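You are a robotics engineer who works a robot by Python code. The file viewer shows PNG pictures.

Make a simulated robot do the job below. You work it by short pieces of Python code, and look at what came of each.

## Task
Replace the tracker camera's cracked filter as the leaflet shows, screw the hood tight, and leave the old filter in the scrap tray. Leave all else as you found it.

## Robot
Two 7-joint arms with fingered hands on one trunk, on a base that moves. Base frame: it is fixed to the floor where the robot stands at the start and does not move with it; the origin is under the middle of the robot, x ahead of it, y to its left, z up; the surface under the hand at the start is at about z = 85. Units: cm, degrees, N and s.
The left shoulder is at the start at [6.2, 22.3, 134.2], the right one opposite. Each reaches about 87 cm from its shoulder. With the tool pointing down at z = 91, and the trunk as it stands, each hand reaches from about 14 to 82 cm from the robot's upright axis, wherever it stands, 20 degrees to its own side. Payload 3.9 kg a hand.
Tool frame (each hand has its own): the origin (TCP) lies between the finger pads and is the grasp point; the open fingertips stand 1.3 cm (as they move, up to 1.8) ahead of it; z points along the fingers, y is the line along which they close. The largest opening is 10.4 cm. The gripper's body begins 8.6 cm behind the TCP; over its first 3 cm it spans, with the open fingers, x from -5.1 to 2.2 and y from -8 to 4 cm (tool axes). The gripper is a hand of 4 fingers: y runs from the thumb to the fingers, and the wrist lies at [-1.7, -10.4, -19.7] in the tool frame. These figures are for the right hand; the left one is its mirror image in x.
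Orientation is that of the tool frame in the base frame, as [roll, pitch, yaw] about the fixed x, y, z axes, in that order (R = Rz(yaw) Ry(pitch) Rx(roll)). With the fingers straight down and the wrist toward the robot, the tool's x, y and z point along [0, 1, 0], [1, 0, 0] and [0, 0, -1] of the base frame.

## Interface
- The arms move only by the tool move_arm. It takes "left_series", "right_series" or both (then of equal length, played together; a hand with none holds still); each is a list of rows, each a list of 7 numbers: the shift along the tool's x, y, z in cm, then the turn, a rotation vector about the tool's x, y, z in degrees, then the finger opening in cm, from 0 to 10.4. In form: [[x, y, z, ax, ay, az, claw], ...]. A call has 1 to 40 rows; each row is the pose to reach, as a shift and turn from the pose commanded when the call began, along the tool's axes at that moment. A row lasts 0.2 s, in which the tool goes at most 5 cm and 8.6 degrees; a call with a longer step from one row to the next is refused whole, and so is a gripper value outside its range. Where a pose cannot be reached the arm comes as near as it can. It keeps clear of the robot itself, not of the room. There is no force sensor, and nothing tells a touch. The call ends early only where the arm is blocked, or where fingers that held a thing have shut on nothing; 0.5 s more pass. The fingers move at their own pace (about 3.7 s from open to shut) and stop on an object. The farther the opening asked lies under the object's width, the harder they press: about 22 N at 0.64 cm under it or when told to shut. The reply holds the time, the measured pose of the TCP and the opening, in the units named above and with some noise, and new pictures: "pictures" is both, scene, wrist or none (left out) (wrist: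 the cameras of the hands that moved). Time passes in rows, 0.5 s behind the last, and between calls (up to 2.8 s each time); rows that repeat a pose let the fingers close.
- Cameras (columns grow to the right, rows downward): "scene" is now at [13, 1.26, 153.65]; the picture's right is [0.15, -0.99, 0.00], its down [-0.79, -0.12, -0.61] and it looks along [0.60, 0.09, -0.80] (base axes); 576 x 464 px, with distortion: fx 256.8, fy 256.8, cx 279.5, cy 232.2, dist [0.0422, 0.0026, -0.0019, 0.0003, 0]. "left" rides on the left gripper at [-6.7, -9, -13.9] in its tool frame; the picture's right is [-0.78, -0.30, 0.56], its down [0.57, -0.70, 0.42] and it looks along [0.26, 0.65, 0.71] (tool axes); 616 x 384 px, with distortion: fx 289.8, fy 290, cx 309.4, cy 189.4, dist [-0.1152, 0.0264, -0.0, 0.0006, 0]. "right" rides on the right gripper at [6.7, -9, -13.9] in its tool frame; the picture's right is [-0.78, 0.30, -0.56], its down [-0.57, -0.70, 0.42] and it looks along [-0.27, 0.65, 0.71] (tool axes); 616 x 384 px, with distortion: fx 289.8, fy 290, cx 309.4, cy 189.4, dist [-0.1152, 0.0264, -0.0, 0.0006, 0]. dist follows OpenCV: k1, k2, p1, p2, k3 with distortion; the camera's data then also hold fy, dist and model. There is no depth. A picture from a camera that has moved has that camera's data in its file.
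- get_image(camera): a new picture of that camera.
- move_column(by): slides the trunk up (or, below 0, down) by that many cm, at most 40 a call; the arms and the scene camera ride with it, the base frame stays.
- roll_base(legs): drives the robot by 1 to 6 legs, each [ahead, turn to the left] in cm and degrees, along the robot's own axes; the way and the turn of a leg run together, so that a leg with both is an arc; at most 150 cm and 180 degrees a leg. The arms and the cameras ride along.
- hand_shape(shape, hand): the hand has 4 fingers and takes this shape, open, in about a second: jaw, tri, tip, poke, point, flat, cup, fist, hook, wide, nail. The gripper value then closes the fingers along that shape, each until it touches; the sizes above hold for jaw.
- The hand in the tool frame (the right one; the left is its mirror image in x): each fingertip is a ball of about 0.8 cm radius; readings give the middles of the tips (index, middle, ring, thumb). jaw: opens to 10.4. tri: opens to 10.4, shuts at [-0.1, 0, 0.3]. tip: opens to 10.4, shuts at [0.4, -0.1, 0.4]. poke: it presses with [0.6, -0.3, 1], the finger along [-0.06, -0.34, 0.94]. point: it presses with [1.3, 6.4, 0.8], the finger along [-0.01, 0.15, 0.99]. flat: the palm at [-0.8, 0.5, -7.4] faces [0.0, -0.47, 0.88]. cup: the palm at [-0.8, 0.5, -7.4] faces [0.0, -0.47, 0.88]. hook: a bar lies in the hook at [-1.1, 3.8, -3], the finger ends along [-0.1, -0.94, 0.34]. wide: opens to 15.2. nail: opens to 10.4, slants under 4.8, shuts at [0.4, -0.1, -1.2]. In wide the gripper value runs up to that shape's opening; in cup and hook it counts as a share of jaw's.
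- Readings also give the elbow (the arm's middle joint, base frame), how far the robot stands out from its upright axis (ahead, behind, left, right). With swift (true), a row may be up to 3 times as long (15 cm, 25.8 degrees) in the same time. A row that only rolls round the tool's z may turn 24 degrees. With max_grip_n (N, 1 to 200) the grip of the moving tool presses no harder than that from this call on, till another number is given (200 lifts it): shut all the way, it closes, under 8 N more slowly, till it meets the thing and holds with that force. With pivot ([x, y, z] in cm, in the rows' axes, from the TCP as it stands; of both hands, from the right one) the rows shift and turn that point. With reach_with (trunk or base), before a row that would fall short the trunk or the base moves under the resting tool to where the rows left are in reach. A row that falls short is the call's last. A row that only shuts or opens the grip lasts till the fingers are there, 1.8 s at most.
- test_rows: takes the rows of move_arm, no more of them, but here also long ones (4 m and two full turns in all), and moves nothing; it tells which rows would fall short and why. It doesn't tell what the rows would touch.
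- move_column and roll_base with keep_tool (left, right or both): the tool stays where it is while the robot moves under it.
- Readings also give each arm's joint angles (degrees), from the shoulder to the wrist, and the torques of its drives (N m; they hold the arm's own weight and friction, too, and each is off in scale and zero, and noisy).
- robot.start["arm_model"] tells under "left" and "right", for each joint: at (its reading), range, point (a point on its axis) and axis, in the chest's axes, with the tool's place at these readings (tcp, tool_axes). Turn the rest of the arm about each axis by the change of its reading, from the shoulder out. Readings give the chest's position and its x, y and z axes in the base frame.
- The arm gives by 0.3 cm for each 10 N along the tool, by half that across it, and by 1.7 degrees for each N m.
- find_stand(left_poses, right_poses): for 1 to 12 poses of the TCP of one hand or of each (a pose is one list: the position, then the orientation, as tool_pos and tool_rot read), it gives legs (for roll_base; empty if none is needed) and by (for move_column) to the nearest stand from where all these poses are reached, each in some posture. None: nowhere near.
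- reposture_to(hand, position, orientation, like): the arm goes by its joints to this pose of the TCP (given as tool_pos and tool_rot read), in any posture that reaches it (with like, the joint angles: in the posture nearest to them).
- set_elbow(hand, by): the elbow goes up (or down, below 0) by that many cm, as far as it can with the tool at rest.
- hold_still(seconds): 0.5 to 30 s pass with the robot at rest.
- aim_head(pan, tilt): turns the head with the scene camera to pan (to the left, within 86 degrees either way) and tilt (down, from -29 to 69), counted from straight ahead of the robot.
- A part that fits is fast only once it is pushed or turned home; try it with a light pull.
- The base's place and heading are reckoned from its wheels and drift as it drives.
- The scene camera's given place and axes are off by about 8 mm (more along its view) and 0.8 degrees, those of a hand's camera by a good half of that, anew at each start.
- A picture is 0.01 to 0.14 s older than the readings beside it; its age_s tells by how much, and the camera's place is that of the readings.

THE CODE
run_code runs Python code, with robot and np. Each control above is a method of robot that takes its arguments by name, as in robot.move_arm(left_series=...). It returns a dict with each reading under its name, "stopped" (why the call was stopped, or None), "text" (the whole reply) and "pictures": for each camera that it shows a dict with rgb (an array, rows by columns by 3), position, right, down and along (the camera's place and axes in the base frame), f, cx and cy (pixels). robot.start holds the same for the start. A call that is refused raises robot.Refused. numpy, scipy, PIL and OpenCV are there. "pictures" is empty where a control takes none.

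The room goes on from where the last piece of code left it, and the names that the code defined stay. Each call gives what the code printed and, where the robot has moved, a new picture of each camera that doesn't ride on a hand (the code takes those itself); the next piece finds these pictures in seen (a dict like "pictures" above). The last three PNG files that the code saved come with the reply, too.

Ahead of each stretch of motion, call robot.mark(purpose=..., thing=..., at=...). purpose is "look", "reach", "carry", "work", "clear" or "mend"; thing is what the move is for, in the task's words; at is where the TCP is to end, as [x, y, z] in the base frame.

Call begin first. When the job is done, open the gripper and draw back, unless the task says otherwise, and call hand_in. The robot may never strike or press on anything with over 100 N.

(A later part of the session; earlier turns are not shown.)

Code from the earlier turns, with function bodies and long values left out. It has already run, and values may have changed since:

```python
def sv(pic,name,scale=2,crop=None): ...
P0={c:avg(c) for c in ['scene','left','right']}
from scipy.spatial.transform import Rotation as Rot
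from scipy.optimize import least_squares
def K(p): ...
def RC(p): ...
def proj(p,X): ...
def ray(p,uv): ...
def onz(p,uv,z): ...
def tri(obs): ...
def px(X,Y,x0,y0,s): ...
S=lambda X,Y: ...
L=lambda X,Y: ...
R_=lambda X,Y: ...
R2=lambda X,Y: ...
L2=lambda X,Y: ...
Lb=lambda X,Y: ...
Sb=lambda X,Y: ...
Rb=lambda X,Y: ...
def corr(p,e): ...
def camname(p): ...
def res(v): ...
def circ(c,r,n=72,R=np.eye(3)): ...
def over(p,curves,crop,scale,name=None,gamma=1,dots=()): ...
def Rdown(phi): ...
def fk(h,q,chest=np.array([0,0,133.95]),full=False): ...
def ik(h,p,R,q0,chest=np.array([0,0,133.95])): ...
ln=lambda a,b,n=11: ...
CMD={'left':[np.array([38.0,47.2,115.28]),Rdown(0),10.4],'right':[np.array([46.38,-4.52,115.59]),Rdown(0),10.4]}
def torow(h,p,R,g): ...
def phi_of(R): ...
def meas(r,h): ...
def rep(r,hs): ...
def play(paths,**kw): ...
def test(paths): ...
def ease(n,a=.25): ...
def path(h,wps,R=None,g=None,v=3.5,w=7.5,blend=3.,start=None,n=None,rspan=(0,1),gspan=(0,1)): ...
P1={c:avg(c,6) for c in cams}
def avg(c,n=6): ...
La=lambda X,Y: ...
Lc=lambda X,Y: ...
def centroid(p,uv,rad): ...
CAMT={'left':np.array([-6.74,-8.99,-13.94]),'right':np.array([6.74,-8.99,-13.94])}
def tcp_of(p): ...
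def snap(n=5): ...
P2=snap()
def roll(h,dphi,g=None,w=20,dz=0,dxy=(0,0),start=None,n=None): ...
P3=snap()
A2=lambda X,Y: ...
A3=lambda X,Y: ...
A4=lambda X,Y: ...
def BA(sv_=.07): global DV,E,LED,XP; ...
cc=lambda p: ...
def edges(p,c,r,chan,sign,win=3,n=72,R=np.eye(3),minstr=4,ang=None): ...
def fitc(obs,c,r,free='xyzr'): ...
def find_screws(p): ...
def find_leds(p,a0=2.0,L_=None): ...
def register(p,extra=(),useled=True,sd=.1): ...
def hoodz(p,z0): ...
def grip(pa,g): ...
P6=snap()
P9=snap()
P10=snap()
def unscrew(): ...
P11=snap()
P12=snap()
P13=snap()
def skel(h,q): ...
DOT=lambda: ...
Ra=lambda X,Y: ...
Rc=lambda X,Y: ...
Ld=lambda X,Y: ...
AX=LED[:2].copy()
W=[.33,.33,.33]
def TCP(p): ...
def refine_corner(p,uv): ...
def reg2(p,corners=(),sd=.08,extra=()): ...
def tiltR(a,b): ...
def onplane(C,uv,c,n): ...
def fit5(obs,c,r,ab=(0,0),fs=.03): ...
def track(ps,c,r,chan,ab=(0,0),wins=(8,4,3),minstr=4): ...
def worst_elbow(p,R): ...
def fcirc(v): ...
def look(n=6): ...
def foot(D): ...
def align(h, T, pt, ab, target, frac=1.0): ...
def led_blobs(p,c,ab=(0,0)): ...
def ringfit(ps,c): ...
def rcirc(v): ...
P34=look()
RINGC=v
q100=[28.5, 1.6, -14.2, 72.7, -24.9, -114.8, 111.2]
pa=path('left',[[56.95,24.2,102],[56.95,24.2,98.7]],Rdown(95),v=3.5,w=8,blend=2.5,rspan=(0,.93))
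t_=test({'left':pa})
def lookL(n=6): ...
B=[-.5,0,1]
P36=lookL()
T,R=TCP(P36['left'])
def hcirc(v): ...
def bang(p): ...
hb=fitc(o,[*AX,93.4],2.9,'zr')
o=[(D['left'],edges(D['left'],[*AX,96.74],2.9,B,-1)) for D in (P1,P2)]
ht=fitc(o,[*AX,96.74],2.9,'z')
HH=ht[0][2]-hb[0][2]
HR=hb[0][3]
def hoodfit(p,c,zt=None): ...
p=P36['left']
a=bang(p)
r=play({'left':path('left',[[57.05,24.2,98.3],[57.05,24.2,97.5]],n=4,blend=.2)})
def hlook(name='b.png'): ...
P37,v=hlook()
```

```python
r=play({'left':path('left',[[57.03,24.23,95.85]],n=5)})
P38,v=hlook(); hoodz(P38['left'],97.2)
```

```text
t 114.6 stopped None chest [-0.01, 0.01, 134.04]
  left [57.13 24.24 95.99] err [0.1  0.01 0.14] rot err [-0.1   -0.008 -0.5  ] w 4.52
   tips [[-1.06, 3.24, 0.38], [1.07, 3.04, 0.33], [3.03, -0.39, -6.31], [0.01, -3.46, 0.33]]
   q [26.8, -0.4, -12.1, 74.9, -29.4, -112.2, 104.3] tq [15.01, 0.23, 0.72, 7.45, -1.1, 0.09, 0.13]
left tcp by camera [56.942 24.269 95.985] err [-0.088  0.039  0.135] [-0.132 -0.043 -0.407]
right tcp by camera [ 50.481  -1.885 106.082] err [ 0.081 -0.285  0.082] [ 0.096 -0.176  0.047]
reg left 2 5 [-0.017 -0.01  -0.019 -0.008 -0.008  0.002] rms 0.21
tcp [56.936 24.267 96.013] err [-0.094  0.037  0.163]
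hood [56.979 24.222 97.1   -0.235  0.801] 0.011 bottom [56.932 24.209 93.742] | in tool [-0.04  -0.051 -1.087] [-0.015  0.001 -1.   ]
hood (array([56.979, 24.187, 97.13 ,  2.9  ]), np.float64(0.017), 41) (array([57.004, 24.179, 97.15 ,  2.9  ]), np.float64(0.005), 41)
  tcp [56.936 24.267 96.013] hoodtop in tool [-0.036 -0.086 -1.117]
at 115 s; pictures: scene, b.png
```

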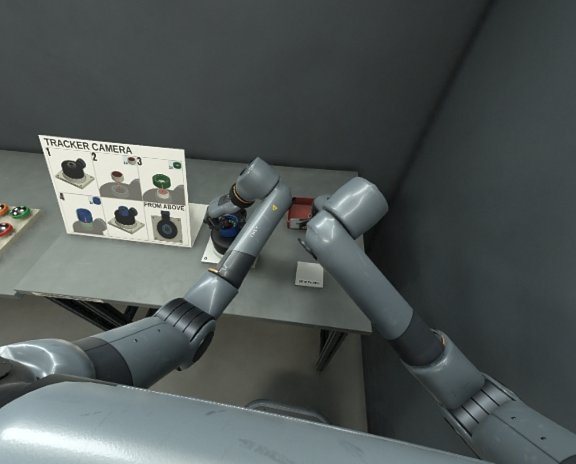

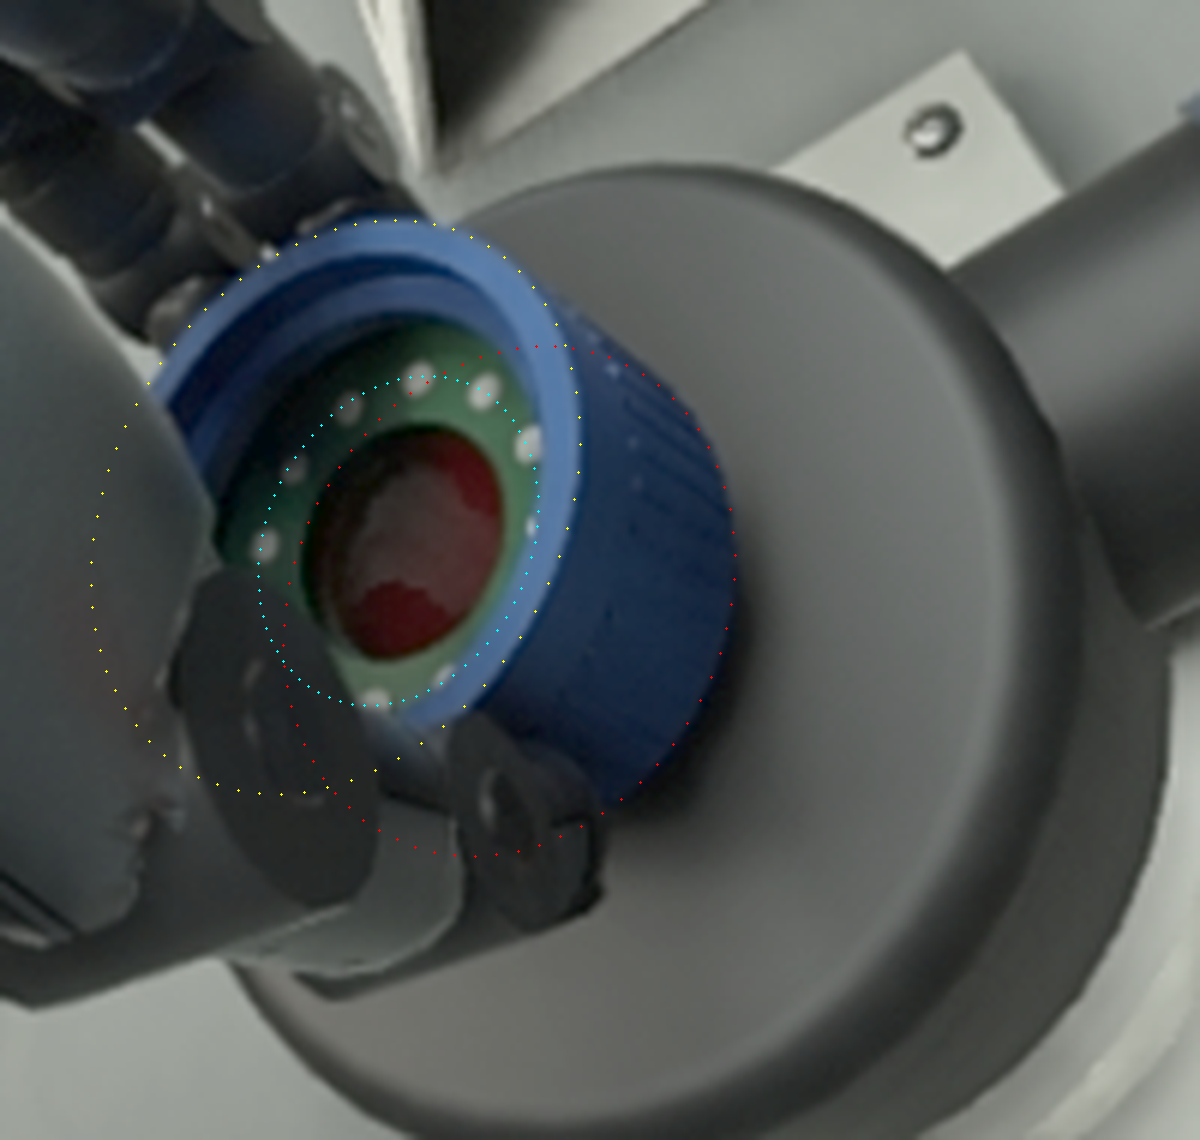

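```python
robot.mark(purpose='work',thing='hood',at=[57.0,24.2,95.8])
p0,R0,g0=CMD['left']
pa=[(p0+[0,0,-.13],R0,g0)]
pa+=roll('left',-188,start=pa[-1],w=17,dz=-.08,dxy=[-.04,-.08])
r=play({'left':pa})
P39,v=hlook(); hoodz(P39['left'],97.1)
reg2(P39['right'],['corner_nr','corner_fr','corner_nl']); c1=hoodz(P39['right'],97.1)
over(cc(P39['right']),[circ(c1,2.9)],(0,20,200,210),6,'a.png',.7,dots=DOT())
```

```text
t 118.1 stopped None chest [0.01, 0.04, 134.02]
  left [57.06 24.13 95.89] err [ 0.07 -0.02  0.25] rot err [-0.122 -0.394 -0.3  ] w 4.59
   tips [[-1.06, 3.24, 0.38], [1.07, 3.04, 0.33], [3.03, -0.39, -6.31], [-0.07, -3.33, 0.37]]
   q [32.1, 43.9, -25.5, 80.9, 87.4, -83.7, -73.2] tq [13.52, 6.26, 5.61, 5.04, 0.45, -0.49, 0.24]
left tcp by camera [56.987 24.062 95.905] err [-0.003 -0.088  0.265] [-0.196 -0.396 -0.365]
right tcp by camera [ 50.499  -1.872 106.064] err [ 0.099 -0.272  0.064] [ 0.076 -0.172  0.032]
reg left 2 6 [-0.028  0.009 -0.047 -0.009 -0.017 -0.017] rms 0.24
tcp [57.008 24.09  95.952] err [ 0.018 -0.06   0.312]
hood [56.974 24.128 97.041 -0.152  0.041] 0.011 bottom [56.971 24.119 93.682] | in tool [-0.028 -0.033 -1.089] [ 0.008  0.    -1.   ]
hood (array([56.979, 24.187, 97.113,  2.9  ]), np.float64(0.016), 40) (array([56.958, 24.171, 97.101,  2.9  ]), np.float64(0.005), 40)
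  tcp [57.008 24.09  95.952] hoodtop in tool [-0.026 -0.091 -1.161]
reg right 2 4 [ 0.021  0.051 -0.029 -0.009  0.007 -0.017] rms 0.17
hood (array([56.979, 24.187, 97.117,  2.9  ]), np.float64(0.02), 30) (array([56.898, 24.017, 97.284,  2.9  ]), np.float64(0.013), 30)
at 118 s; pictures: scene, b.png, a.png
```

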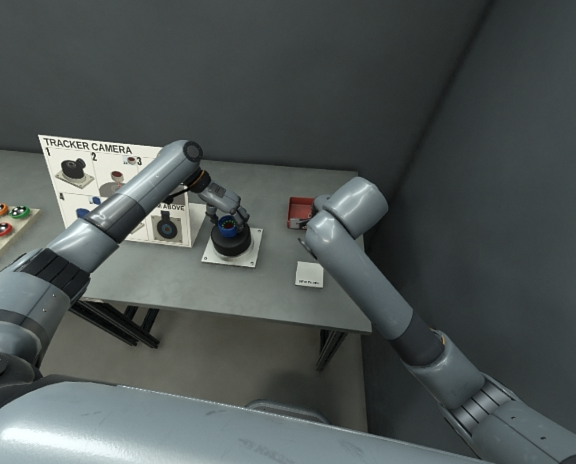

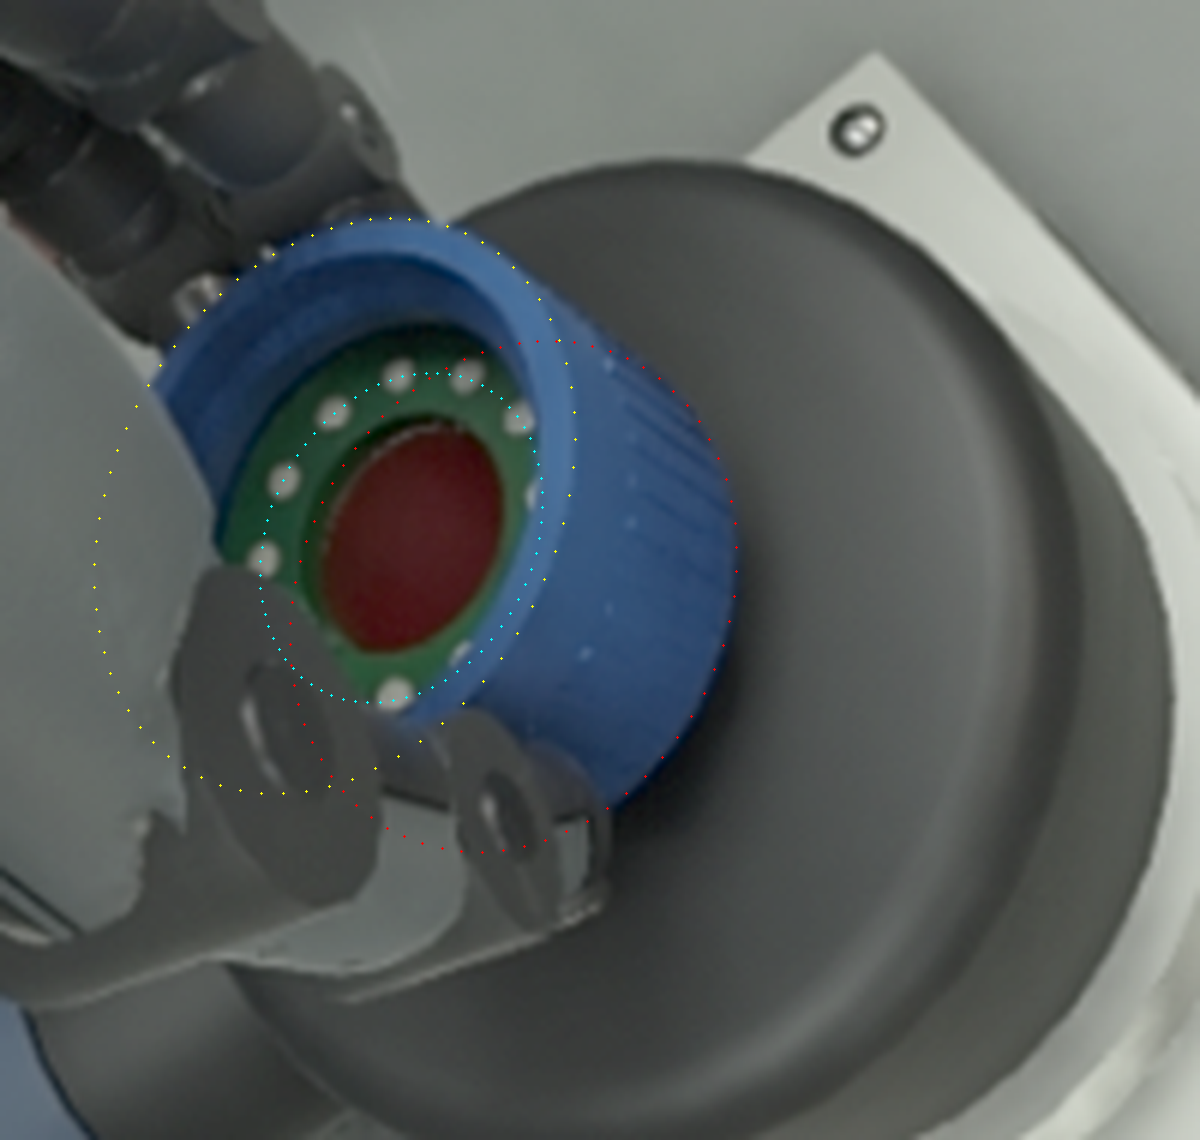

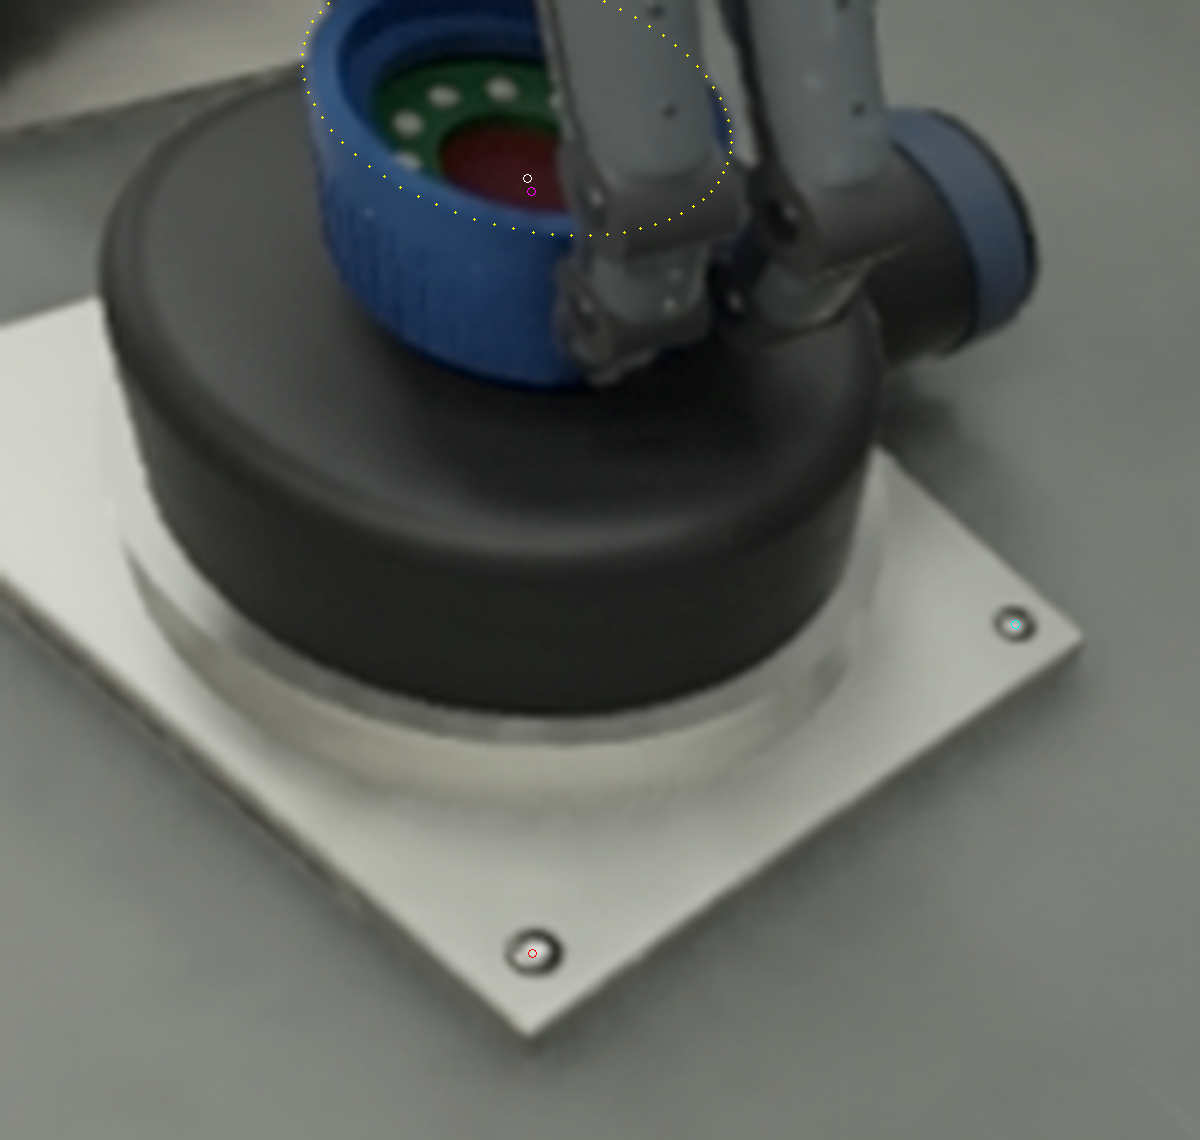

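```python
def screw(d=188,back=188,w=20):
    p0,R0,g0=CMD['left']
    robot.mark(purpose='work',thing='hood',at=[57.0,24.2,round(float(p0[2]+.1),2)])
    pa=[(p0+[0,0,.1],R0,4.6)]; pa=grip(pa,6.8)
    pa+=roll('left',back,start=pa[-1],w=22,dxy=np.array([57.0,24.2])-p0[:2])
    pa=grip(pa,3.6)
    pa+=roll('left',-d,start=pa[-1],w=w,dz=-.1-.075*d/188,dxy=[-.03,-.03])
    return play({'left':pa})
r=screw()
P40,v=hlook(); hoodz(P40['left'],97.05)
```

```text
t 125.3 stopped None chest [0.08, -0.08, 133.97]
  left [57.01 24.12 95.87] err [ 0.04  -0.05   0.305] rot err [-0.222 -0.388 -0.301] w 4.53
   tips [[-0.99, 3.14, 0.37], [1.07, 3.04, 0.33], [3.01, -0.43, -6.34], [-0.01, -3.39, 0.31]]
   q [33.5, 46.9, -29.6, 80.8, 91.3, -80.7, -73.5] tq [13.03, 6.66, 5.03, 4.6, 0.52, -1.03, 0.26]
left tcp by camera [57.133 24.117 95.878] err [ 0.163 -0.053  0.313] [-0.358 -0.357 -0.326]
right tcp by camera [ 50.469  -1.862 106.213] err [ 0.069 -0.262  0.213] [ 0.043 -0.095  0.021]
reg left 2 6 [ 0.099 -0.021  0.061 -0.009  0.018 -0.019] rms 0.15
tcp [57.056 24.101 95.783] err [ 0.086 -0.069  0.218]
hood [56.99  24.099 96.929 -0.2   -0.038] 0.015 bottom [56.992 24.087 93.57 ] | in tool [-0.059  0.012 -1.146] [ 0.005  0.002 -1.   ]
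hood (array([56.979, 24.187, 97.042,  2.9  ]), np.float64(0.007), 40) (array([56.967, 24.175, 97.031,  2.9  ]), np.float64(0.007), 40)
  tcp [57.056 24.101 95.783] hoodtop in tool [-0.075 -0.075 -1.259]
at 125 s; pictures: scene, b.png
```

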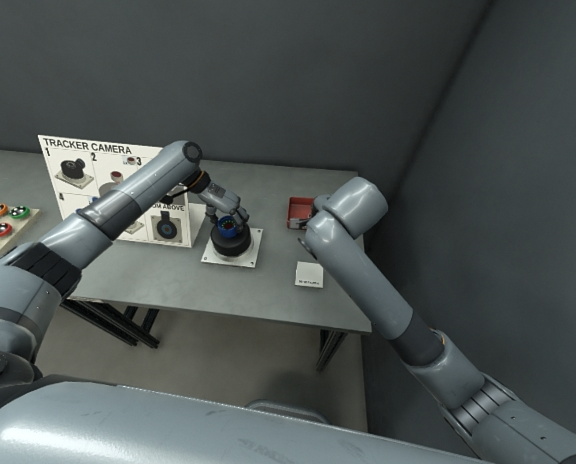

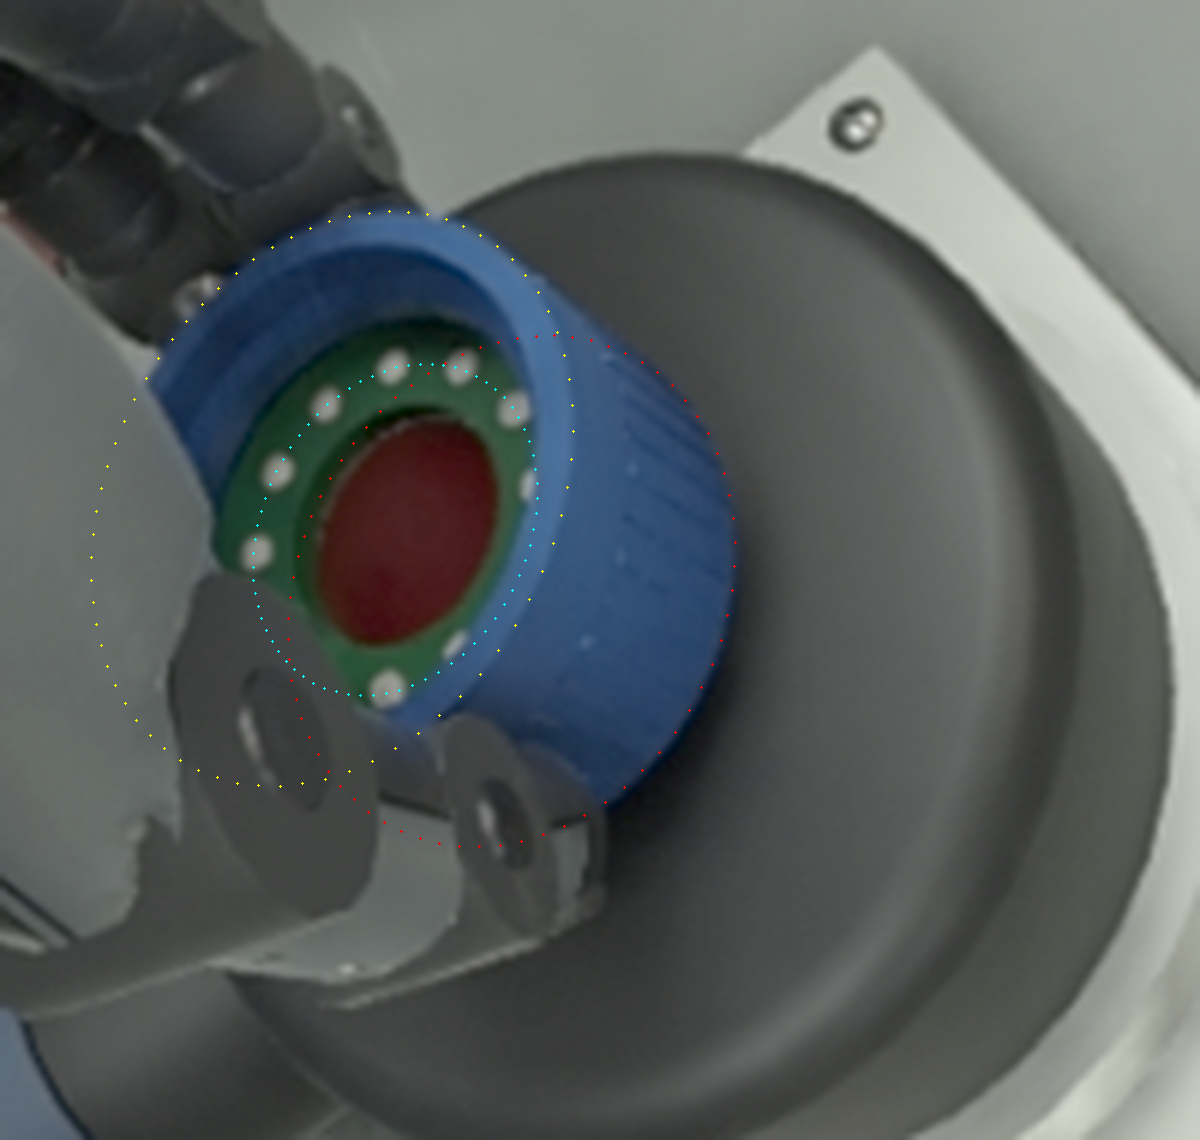

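```python
zl=97.04
for i in range(3):
    r=screw()
    D=lookL(4); z=hoodz(D['left'],zl-.07)[2]
    if r['stopped'] or z>zl-.035: break
    zl=z
P41=D
over(cc(D['left']),[circ([*AX,z],2.9)]+rcirc(RINGC)[:1],(240,150,440,340),6,'b.png',.6)
```

```text
t 132.7 stopped None chest [0.05, -0.07, 134.07]
  left [56.99 24.18 95.7 ] err [0.02 0.01 0.21] rot err [-0.011 -0.2   -0.5  ] w 4.63
   tips [[-0.99, 3.14, 0.37], [1.09, 3.19, 0.41], [2.95, -0.39, -6.43], [-0.01, -3.39, 0.31]]
   q [34.7, 48.3, -32.2, 80.7, 93.2, -79.4, -73.4] tq [14.43, 6.88, 6.32, 4.75, 0.57, -0.25, 0.21]
left tcp by camera [57.067 24.117 95.555] err [ 0.097 -0.053  0.065] [-0.016 -0.204 -0.446]
right tcp by camera [ 50.455  -1.871 106.227] err [ 0.055 -0.271  0.227] [ 0.034 -0.113  0.041]
reg left 2 6 [-0.018 -0.119 -0.126  0.011 -0.038 -0.09 ] rms 0.25
hood (array([56.979, 24.187, 96.989,  2.9  ]), np.float64(0.014), 39) (array([56.968, 24.15 , 96.951,  2.9  ]), np.float64(0.005), 39)
  tcp [56.982 24.111 95.709] hoodtop in tool [-0.004 -0.075 -1.28 ]
t 140.0 stopped None chest [0.06, -0.09, 134.12]
  left [57.08 24.13 95.64] err [ 0.11  -0.04   0.225] rot err [ 0.094 -0.106 -0.6  ] w 4.63
   tips [[-1.01, 3.19, 0.39], [1.1, 3.1, 0.42], [2.97, -0.56, -6.42], [0.15, -3.48, 0.2]]
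   q [35.0, 48.7, -33.0, 80.6, 93.8, -78.9, -73.7] tq [14.42, 6.96, 6.41, 4.65, 0.47, -0.48, 0.21]
left tcp by camera [57.032 24.036 95.546] err [ 0.062 -0.134  0.131] [-0.153 -0.104 -0.513]
right tcp by camera [ 50.471  -1.901 106.224] err [ 0.071 -0.301  0.224] [ 0.042 -0.103  0.028]
reg left 2 6 [ 0.051 -0.002 -0.053 -0.038  0.012 -0.02 ] rms 0.13
hood (array([56.979, 24.187, 96.872,  2.9  ]), np.float64(0.013), 40) (array([56.969, 24.148, 96.83 ,  2.9  ]), np.float64(0.006), 40)
  tcp [56.983 24.099 95.55 ] hoodtop in tool [-0.007 -0.085 -1.322]
t 147.4 stopped None chest [0.06, 0.06, 134.24]
  left [57.15 24.22 95.62] err [0.18 0.05 0.28] rot err [-0.012 -0.2   -0.6  ] w 4.59
   tips [[-1.01, 3.19, 0.39], [1.1, 3.1, 0.42], [2.96, -0.35, -6.47], [0.15, -3.48, 0.2]]
   q [35.4, 49.0, -33.7, 80.4, 94.4, -78.4, -73.9] tq [13.66, 7.29, 5.83, 4.7, 0.42, -0.83, 0.32]
left tcp by camera [56.955 24.098 95.564] err [-0.015 -0.072  0.224] [-0.028 -0.176 -0.597]
right tcp by camera [ 50.487  -1.822 106.202] err [ 0.087 -0.222  0.202] [ 0.037 -0.086  0.029]
reg left 2 6 [-0.058  0.06   0.013  0.02  -0.033  0.027] rms 0.11
hood (array([56.979, 24.187, 96.859,  2.9  ]), np.float64(0.018), 40) (array([56.962, 24.136, 96.803,  2.9  ]), np.float64(0.005), 40)
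  tcp [57.044 24.1   95.57 ] hoodtop in tool [-0.066 -0.081 -1.289]
at 147 s; pictures: scene, b.png
```

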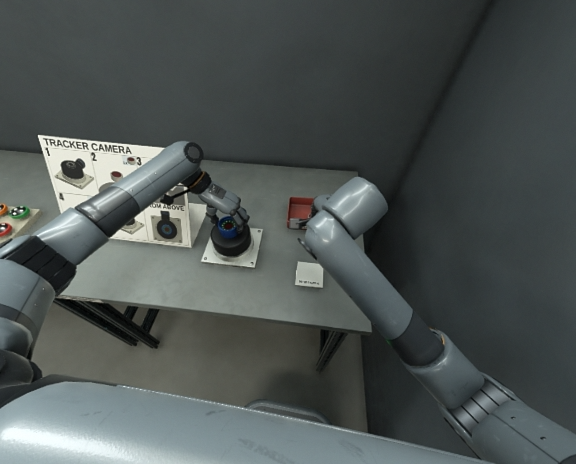

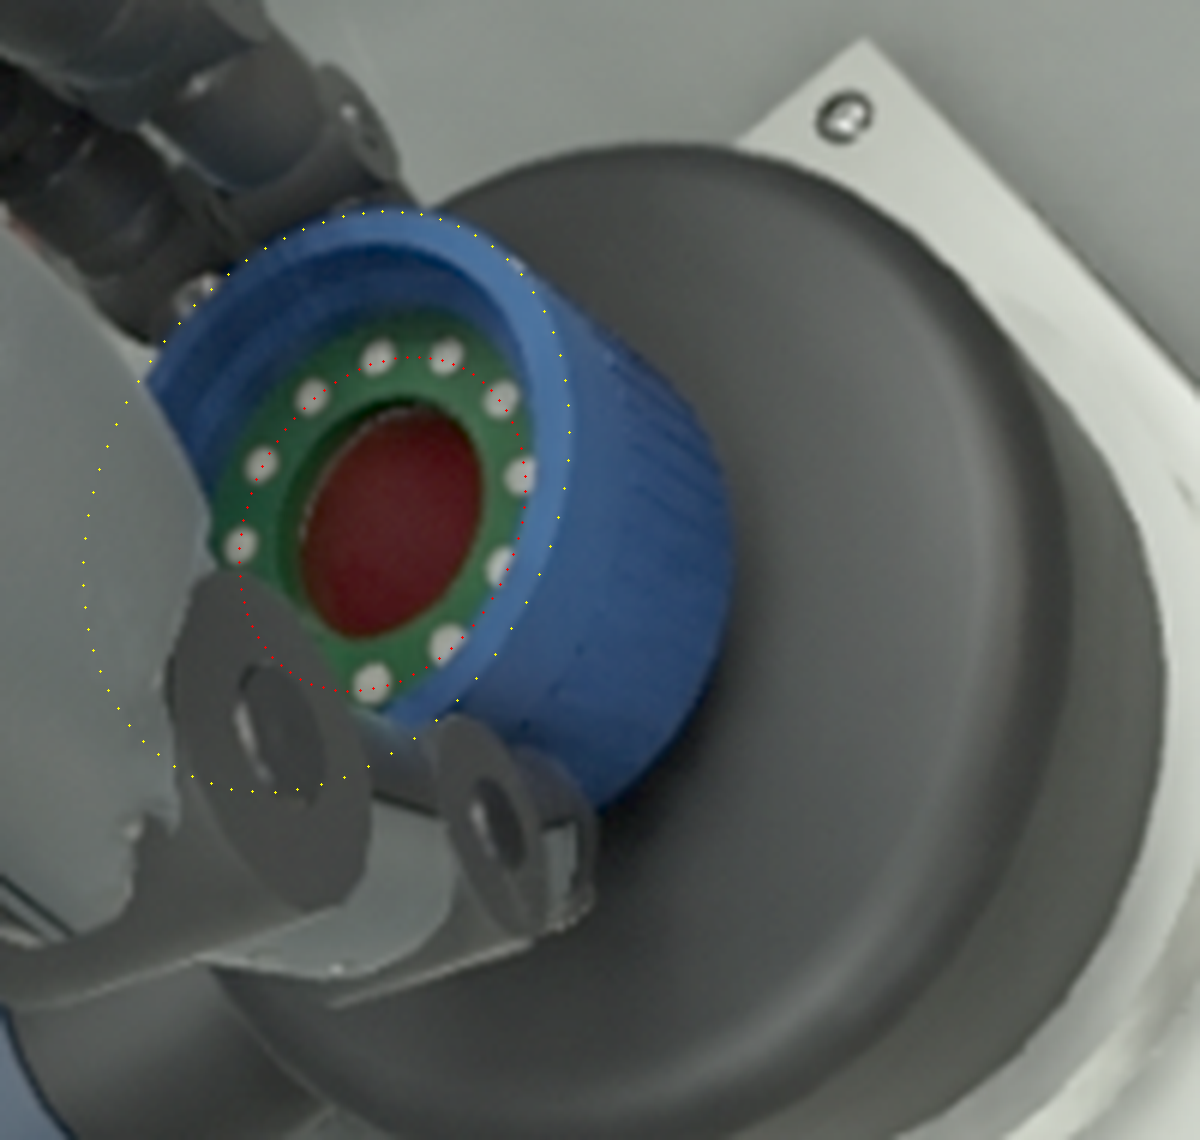

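```python
def hood_vs_ring(p,rc=None):
    rc=RINGC[:3] if rc is None else rc
    e=led_blobs(p,rc); a=fitc([(p,e)],rc,1.745,'z')[0]; b=fitc([(p,edges(p,[*AX,96.8],2.9,B,-1,win=4))],[*AX,96.8],2.9,'z')[0]
    a2=fitc([(p,e)],rc,1.745,'xy')[0]; Q=onz(cc(p),e,a2[2])[:,:2]-a2[:2]; an=np.degrees(np.angle(np.exp(12j*np.arctan2(Q[:,1],Q[:,0])).sum())/12)
    print('ring z %.3f hood z %.3f diff %.3f ring xy'%(a[2],b[2],b[2]-a[2]),a2[:2],'lamp angle %.1f'%an)
for D in (P2,P3,P6): hood_vs_ring(D['left'],LED[:3])
for D in (P39,P40,P41): hood_vs_ring(D['left'])
r=screw(d=125,back=191,w=16)
P42=lookL(5); hoodz(P42['left'],96.8); hood_vs_ring(P42['left'])
over(cc(P42['left']),[],(240,150,440,340),6,'b.png',.6)
```

```text
ring z 95.727 hood z 96.739 diff 1.012 ring xy [56.996 24.189] lamp angle 2.0
ring z 95.727 hood z 96.747 diff 1.020 ring xy [56.995 24.195] lamp angle 1.7
ring z 95.762 hood z 96.847 diff 1.086 ring xy [57.02  24.161] lamp angle 2.0
ring z 95.735 hood z 97.112 diff 1.377 ring xy [56.937 24.219] lamp angle 5.4
ring z 95.729 hood z 97.039 diff 1.309 ring xy [56.896 24.196] lamp angle 5.4
ring z 95.790 hood z 96.858 diff 1.068 ring xy [56.935 24.157] lamp angle 5.3
t 154.4 stopped None chest [0.11, -0.03, 133.97]
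  left [57.01 24.18 95.35] err [0.04 0.01 0.06] rot err [-0.046 -0.089 -0.3  ] w 4.61
   tips [[-1.01, 3.19, 0.39], [1.1, 3.22, 0.42], [3.0, -0.55, -6.27], [0.15, -3.48, 0.2]]
   q [11.5, 45.8, -24.7, 106.9, 42.7, -57.7, 6.2] tq [11.02, 6.46, 6.24, 6.19, -0.56, 0.73, 0.14]
left tcp by camera [56.986 24.185 95.406] err [0.016 0.015 0.115] [ 0.008 -0.131 -0.417]
right tcp by camera [ 50.435  -1.808 106.256] err [ 0.035 -0.208  0.256] [ 0.042 -0.111  0.045]
reg left 1 3 [ 0.014 -0.032  0.02  -0.048 -0.043 -0.107] rms 0.42
hood (array([56.979, 24.187, 96.715,  2.9  ]), np.float64(0.007), 41) (array([57.006, 24.174, 96.683,  2.9  ]), np.float64(0.005), 41)
  tcp [56.999 24.166 95.397] hoodtop in tool [ 0.011 -0.025 -1.318]
ring z 95.708 hood z 96.717 diff 1.009 ring xy [56.898 24.183] lamp angle 5.3
at 154 s; pictures: scene, b.png
```

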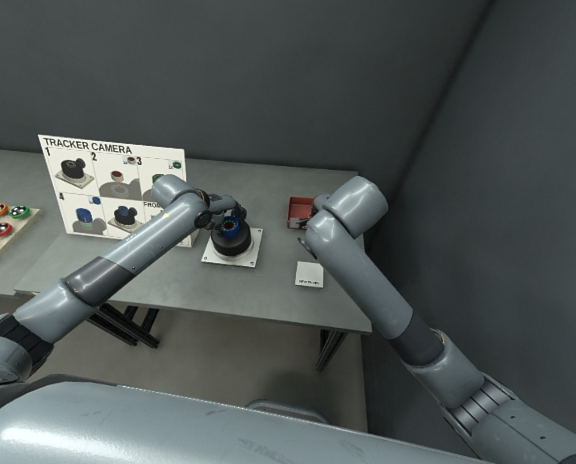

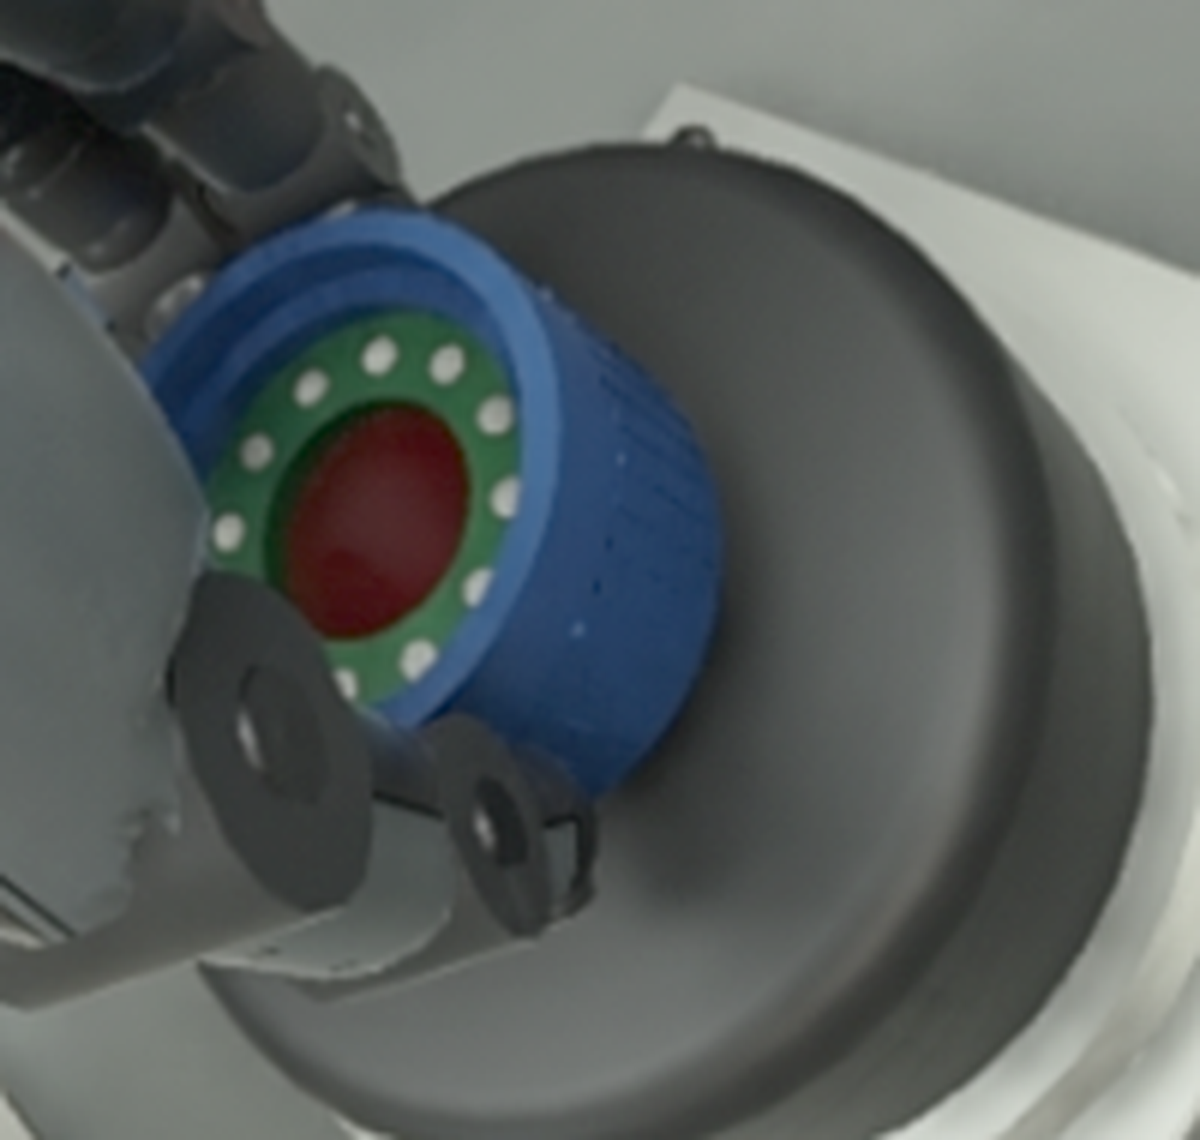

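```python
def load(r):
    p,R=meas(r,'left'); ez=np.degrees(Rot.from_matrix(R@CMD['left'][1].T).as_rotvec())[2]; t=np.array(r['left_fingertips'])
    return ez,r['left_joint torques'][6],(t[0,0]+t[1,0])/2-t[3,0]
print(load(r))
for i in range(4):
    r=play({'left':roll('left',-16,n=2)}); l=load(r); print('phi',phi_of(CMD['left'][1]).round(),'load',np.round(l,2))
    if r['stopped'] or l[0]>0.05 or l[1]<-0.08 or abs(l[2])>.35: break
P43=lookL(5); hoodz(P43['left'],96.75); hood_vs_ring(P43['left'])
over(cc(P43['left']),[],(240,150,440,340),6,'b.png',.6)
```

```text
(np.float64(-0.29999992384550245), 0.14, np.float64(-0.10499999999999995))
t 155.1 stopped None chest [0.13, -0.02, 133.97]
  left [57.02 24.18 95.34] err [0.05 0.01 0.05] rot err [ 0.   0.  -0.4] w 4.6
   tips [[-1.01, 3.19, 0.39], [1.1, 3.22, 0.42], [3.0, -0.55, -6.27], [-0.03, -3.41, 0.29]]
   q [15.7, 49.7, -25.6, 103.3, 60.2, -57.1, -14.5] tq [11.27, 6.66, 5.96, 6.16, 0.15, 0.56, 0.22]
phi -43.0 load [-0.4   0.22  0.08]
t 156.0 stopped None chest [0.13, -0.06, 133.97]
  left [57.   24.2  95.34] err [0.03 0.03 0.05] rot err [ 0.086  0.051 -0.3  ] w 4.63
   tips [[-1.01, 3.19, 0.39], [1.1, 3.22, 0.42], [3.0, -0.55, -6.27], [0.13, -3.43, 0.32]]
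   q [20.7, 50.7, -26.3, 97.4, 75.2, -61.6, -35.8] tq [12.0, 7.69, 6.55, 5.85, 0.08, 0.03, 0.25]
phi -59.0 load [-0.3   0.25 -0.08]
t 156.7 stopped None chest [0.05, -0.02, 134.05]
  left [57.04 24.23 95.38] err [0.07 0.06 0.09] rot err [-0.071 -0.122 -0.4  ] w 4.63
   tips [[-1.01, 3.19, 0.39], [1.09, 3.09, 0.4], [3.08, -0.43, -6.41], [-0.07, -3.44, 0.24]]
   q [26.5, 49.4, -27.4, 89.9, 85.0, -69.8, -55.0] tq [12.59, 6.88, 6.46, 5.17, 0.44, -0.25, 0.21]
phi -75.0 load [-0.4   0.21  0.11]
t 157.5 stopped None chest [0.06, -0.06, 134.05]
  left [57.04 24.21 95.36] err [0.07 0.04 0.07] rot err [ 0.196 -0.204 -0.2  ] w 4.61
   tips [[-0.97, 3.14, 0.37], [1.09, 3.09, 0.4], [3.08, -0.43, -6.41], [-0.07, -3.44, 0.24]]
   q [32.6, 47.0, -29.5, 81.9, 90.2, -79.3, -71.2] tq [14.54, 6.9, 6.27, 5.06, 0.43, -0.1, 0.18]
phi -91.0 load [-0.2   0.18  0.13]
left tcp by camera [57.037 24.104 95.306] err [ 0.067 -0.066  0.016] [ 0.097 -0.276 -0.203]
right tcp by camera [ 50.491  -1.857 106.233] err [ 0.091 -0.257  0.233] [ 0.053 -0.098  0.038]
reg left 2 6 [-0.026 -0.046 -0.059 -0.074 -0.037 -0.136] rms 0.2
hood (array([56.979, 24.187, 96.702,  2.9  ]), np.float64(0.011), 40) (array([56.997, 24.137, 96.642,  2.9  ]), np.float64(0.008), 40)
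  tcp [57.029 24.121 95.378] hoodtop in tool [-0.046 -0.068 -1.324]
ring z 95.736 hood z 96.703 diff 0.967 ring xy [56.944 24.211] lamp angle 5.3
at 157 s; pictures: scene, b.png
```

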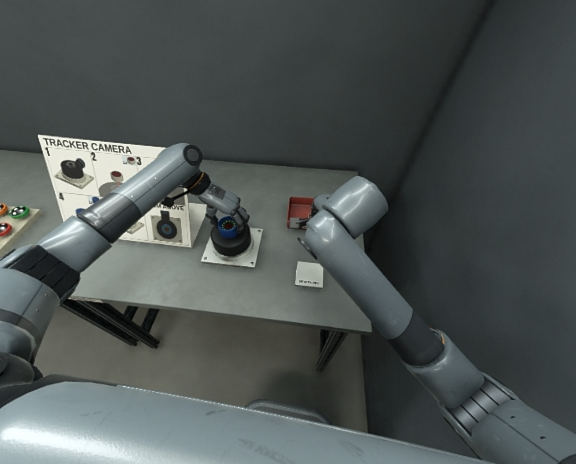

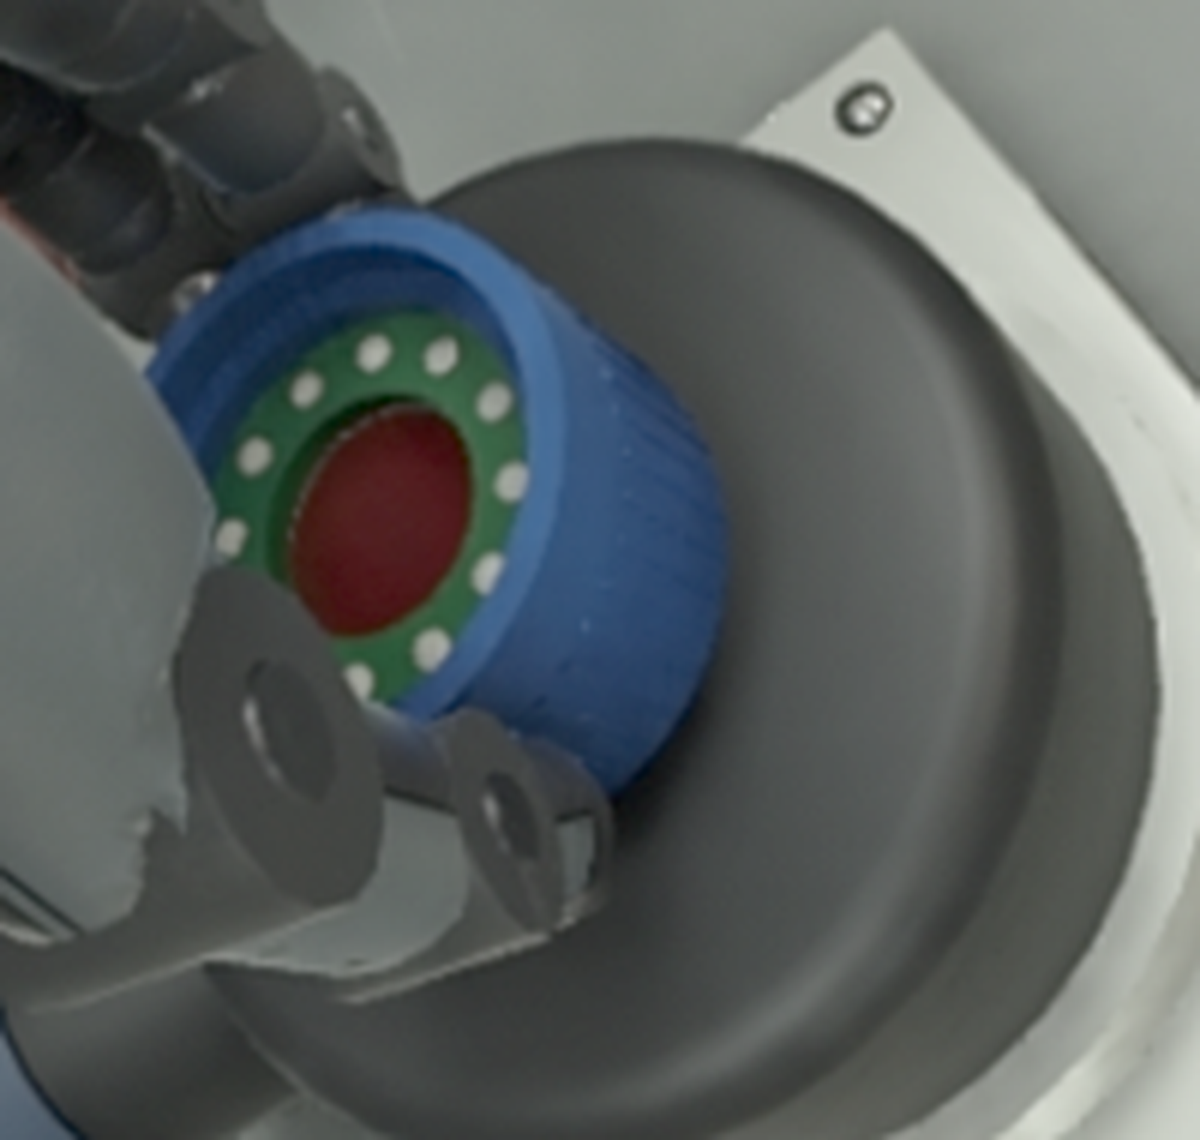

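```python
def yawerr(D,Rc):
    return np.degrees(Rot.from_matrix(TCP(D['left'])[1]@Rc.T).as_rotvec())[2]
print([round(yawerr(D,Rdown(ph)),2) for D,ph in ((P39,-93),(P40,-93),(P41,-93),(P42,-27),(P43,-91))])
lf=np.array([XP['leafcorner']+(XP['leaftop']-XP['leafcorner'])*a+np.array([-.035,1,0])*b for a in np.linspace(0,1,40) for b in np.linspace(0,40,50)])
def leaf_clear(q):
    p,R,J=fk('left',q,full=True); q2=np.array(q,float); q2[5]+=1; a6=Rot.from_matrix(fk('left',q2)[1]@R.T).as_rotvec(); a6/=np.linalg.norm(a6)
    d=lambda P:np.linalg.norm(np.atleast_2d(P)[:,None]-lf[None],axis=2).min()
    return np.round([d(ln(J[5]-5.5*a6,J[5]+5.5*a6))-4.2,d(ln(J[5],J[5]+(J[6]-J[5])*2.5))-4.5,d(p+R@CAMT['left'])-3],1)
q=np.array(r['left_joint angles'])
for ph in (-91,-97,-103,-110):
    q,e=ik('left',CMD['left'][0],Rdown(ph),q); print(ph,q.round(0),leaf_clear(q))
over(cc(P43['scene']),[],(100,120,280,280),6,'a.png',.8,dots=[XP['leaftop'],XP['leafcorner']])
```

```text
[np.float64(-0.34), np.float64(-0.31), np.float64(-0.61), np.float64(-0.3), np.float64(-0.05)]
-91 [ 33.  47. -30.  81.  90. -79. -71.] [ 3.5  6.3 12.9]
-97 [ 35.  46. -31.  78.  92. -83. -77.] [ 2.6  5.8 11.9]
-103 [ 38.  44. -32.  75.  92. -87. -83.] [ 1.8  5.3 10.9]
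-110 [ 40.  43. -33.  71.  93. -91. -89.] [0.9 4.7 9.7]
at 157 s; pictures: a.png
```

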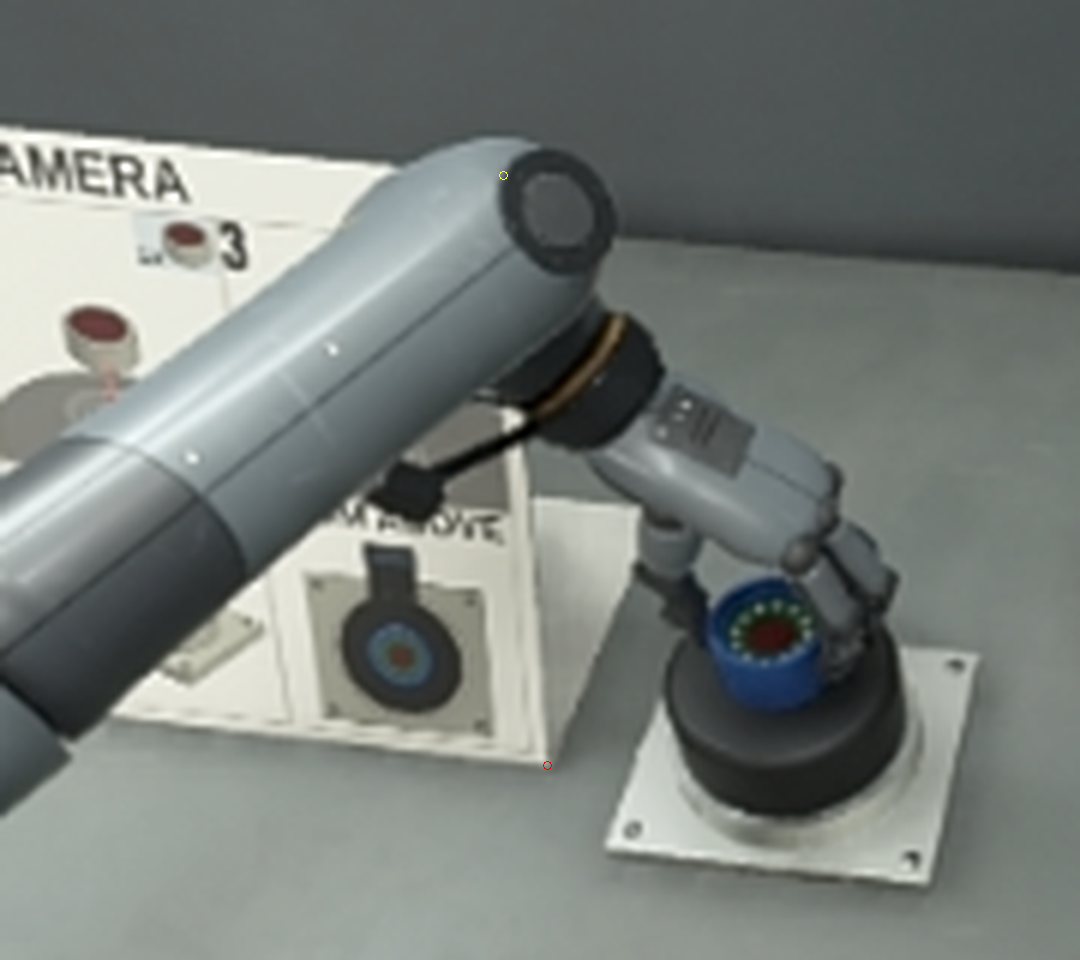

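```python
robot.mark(purpose='work',thing='hood',at=[57.0,24.2,95.35])
p0,R0,g0=CMD['left']
pa=[(p0,R0,6.8)]
pa+=roll('left',101,start=pa[-1],w=22,dxy=[.01,.02],dz=.02)
pa=grip(pa,3.4)
r=play({'left':pa}); print(load(r))
def tl():
    D=snap(5); p=D['left']; ph=phi_of(CMD['left'][1])
    reg2(p,['corner_nr','corner_fr']+(['corner_nl'] if ph<-50 else []))
    print('phi',ph.round(1),'yaw err',yawerr(D,CMD['left'][1]).round(2)); hood_vs_ring(p); return D
P44=tl()
r=play({'left':roll('left',-15,n=3)}); print(load(r))
P45=tl()
over(cc(P44['left']),[],(240,150,440,340),6,'a.png',.6)
over(cc(P45['left']),[],(240,150,440,340),6,'b.png',.6)
```

```text
t 161.4 stopped None chest [0.02, 0.09, 134.1]
  left [57.12 23.98 95.59] err [ 0.14 -0.21  0.28] rot err [-0.098 -0.017 -0.1  ] w 4.69
   tips [[-0.95, 3.33, 0.36], [1.07, 3.2, 0.37], [3.02, -0.65, -6.01], [0.05, -3.36, 0.3]]
   q [9.5, 34.8, -27.1, 107.5, 9.0, -71.3, 47.5] tq [11.24, 4.29, 6.06, 7.16, -1.1, 0.38, 0.07]
(np.float64(-0.09999997461515699), 0.07, np.float64(0.01000000000000005))
left tcp by camera [56.984 24.189 95.442] err [ 0.004 -0.001  0.132] [-0.095  0.031 -0.272]
right tcp by camera [ 50.432  -1.874 106.242] err [ 0.032 -0.274  0.242] [ 0.058 -0.097  0.048]
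reg left 3 5 [ 0.013 -0.017 -0.06   0.008  0.011 -0.083] rms 0.29
phi 10.0 yaw err -0.22
ring z 95.734 hood z 96.730 diff 0.995 ring xy [56.929 24.167] lamp angle 5.7
t 162.4 stopped None chest [-0.03, 0.09, 134.1]
  left [57.12 23.99 95.6 ] err [ 0.14 -0.2   0.29] rot err [ 0.118  0.19  -0.3  ] w 4.63
   tips [[-0.95, 3.33, 0.36], [1.07, 3.2, 0.37], [3.06, -0.51, -6.46], [0.05, -3.36, 0.3]]
   q [9.6, 40.4, -26.5, 108.4, 21.2, -63.8, 33.1] tq [10.9, 5.77, 6.29, 6.82, -0.96, 0.8, 0.1]
(np.float64(-0.29982508630284604), 0.1, np.float64(0.01000000000000005))
left tcp by camera [56.995 24.095 95.48 ] err [ 0.015 -0.095  0.17 ] [-0.078  0.013 -0.341]
right tcp by camera [ 50.417  -1.838 106.086] err [ 0.017 -0.238  0.086] [ 0.14  -0.106  0.082]
reg left 2 4 [-0.055  0.038 -0.026 -0.038 -0.026 -0.014] rms 0.46
phi -5.0 yaw err -0.3
ring z 95.776 hood z 96.757 diff 0.980 ring xy [56.959 24.206] lamp angle 5.4
at 162 s; pictures: scene, a.png, b.png
```

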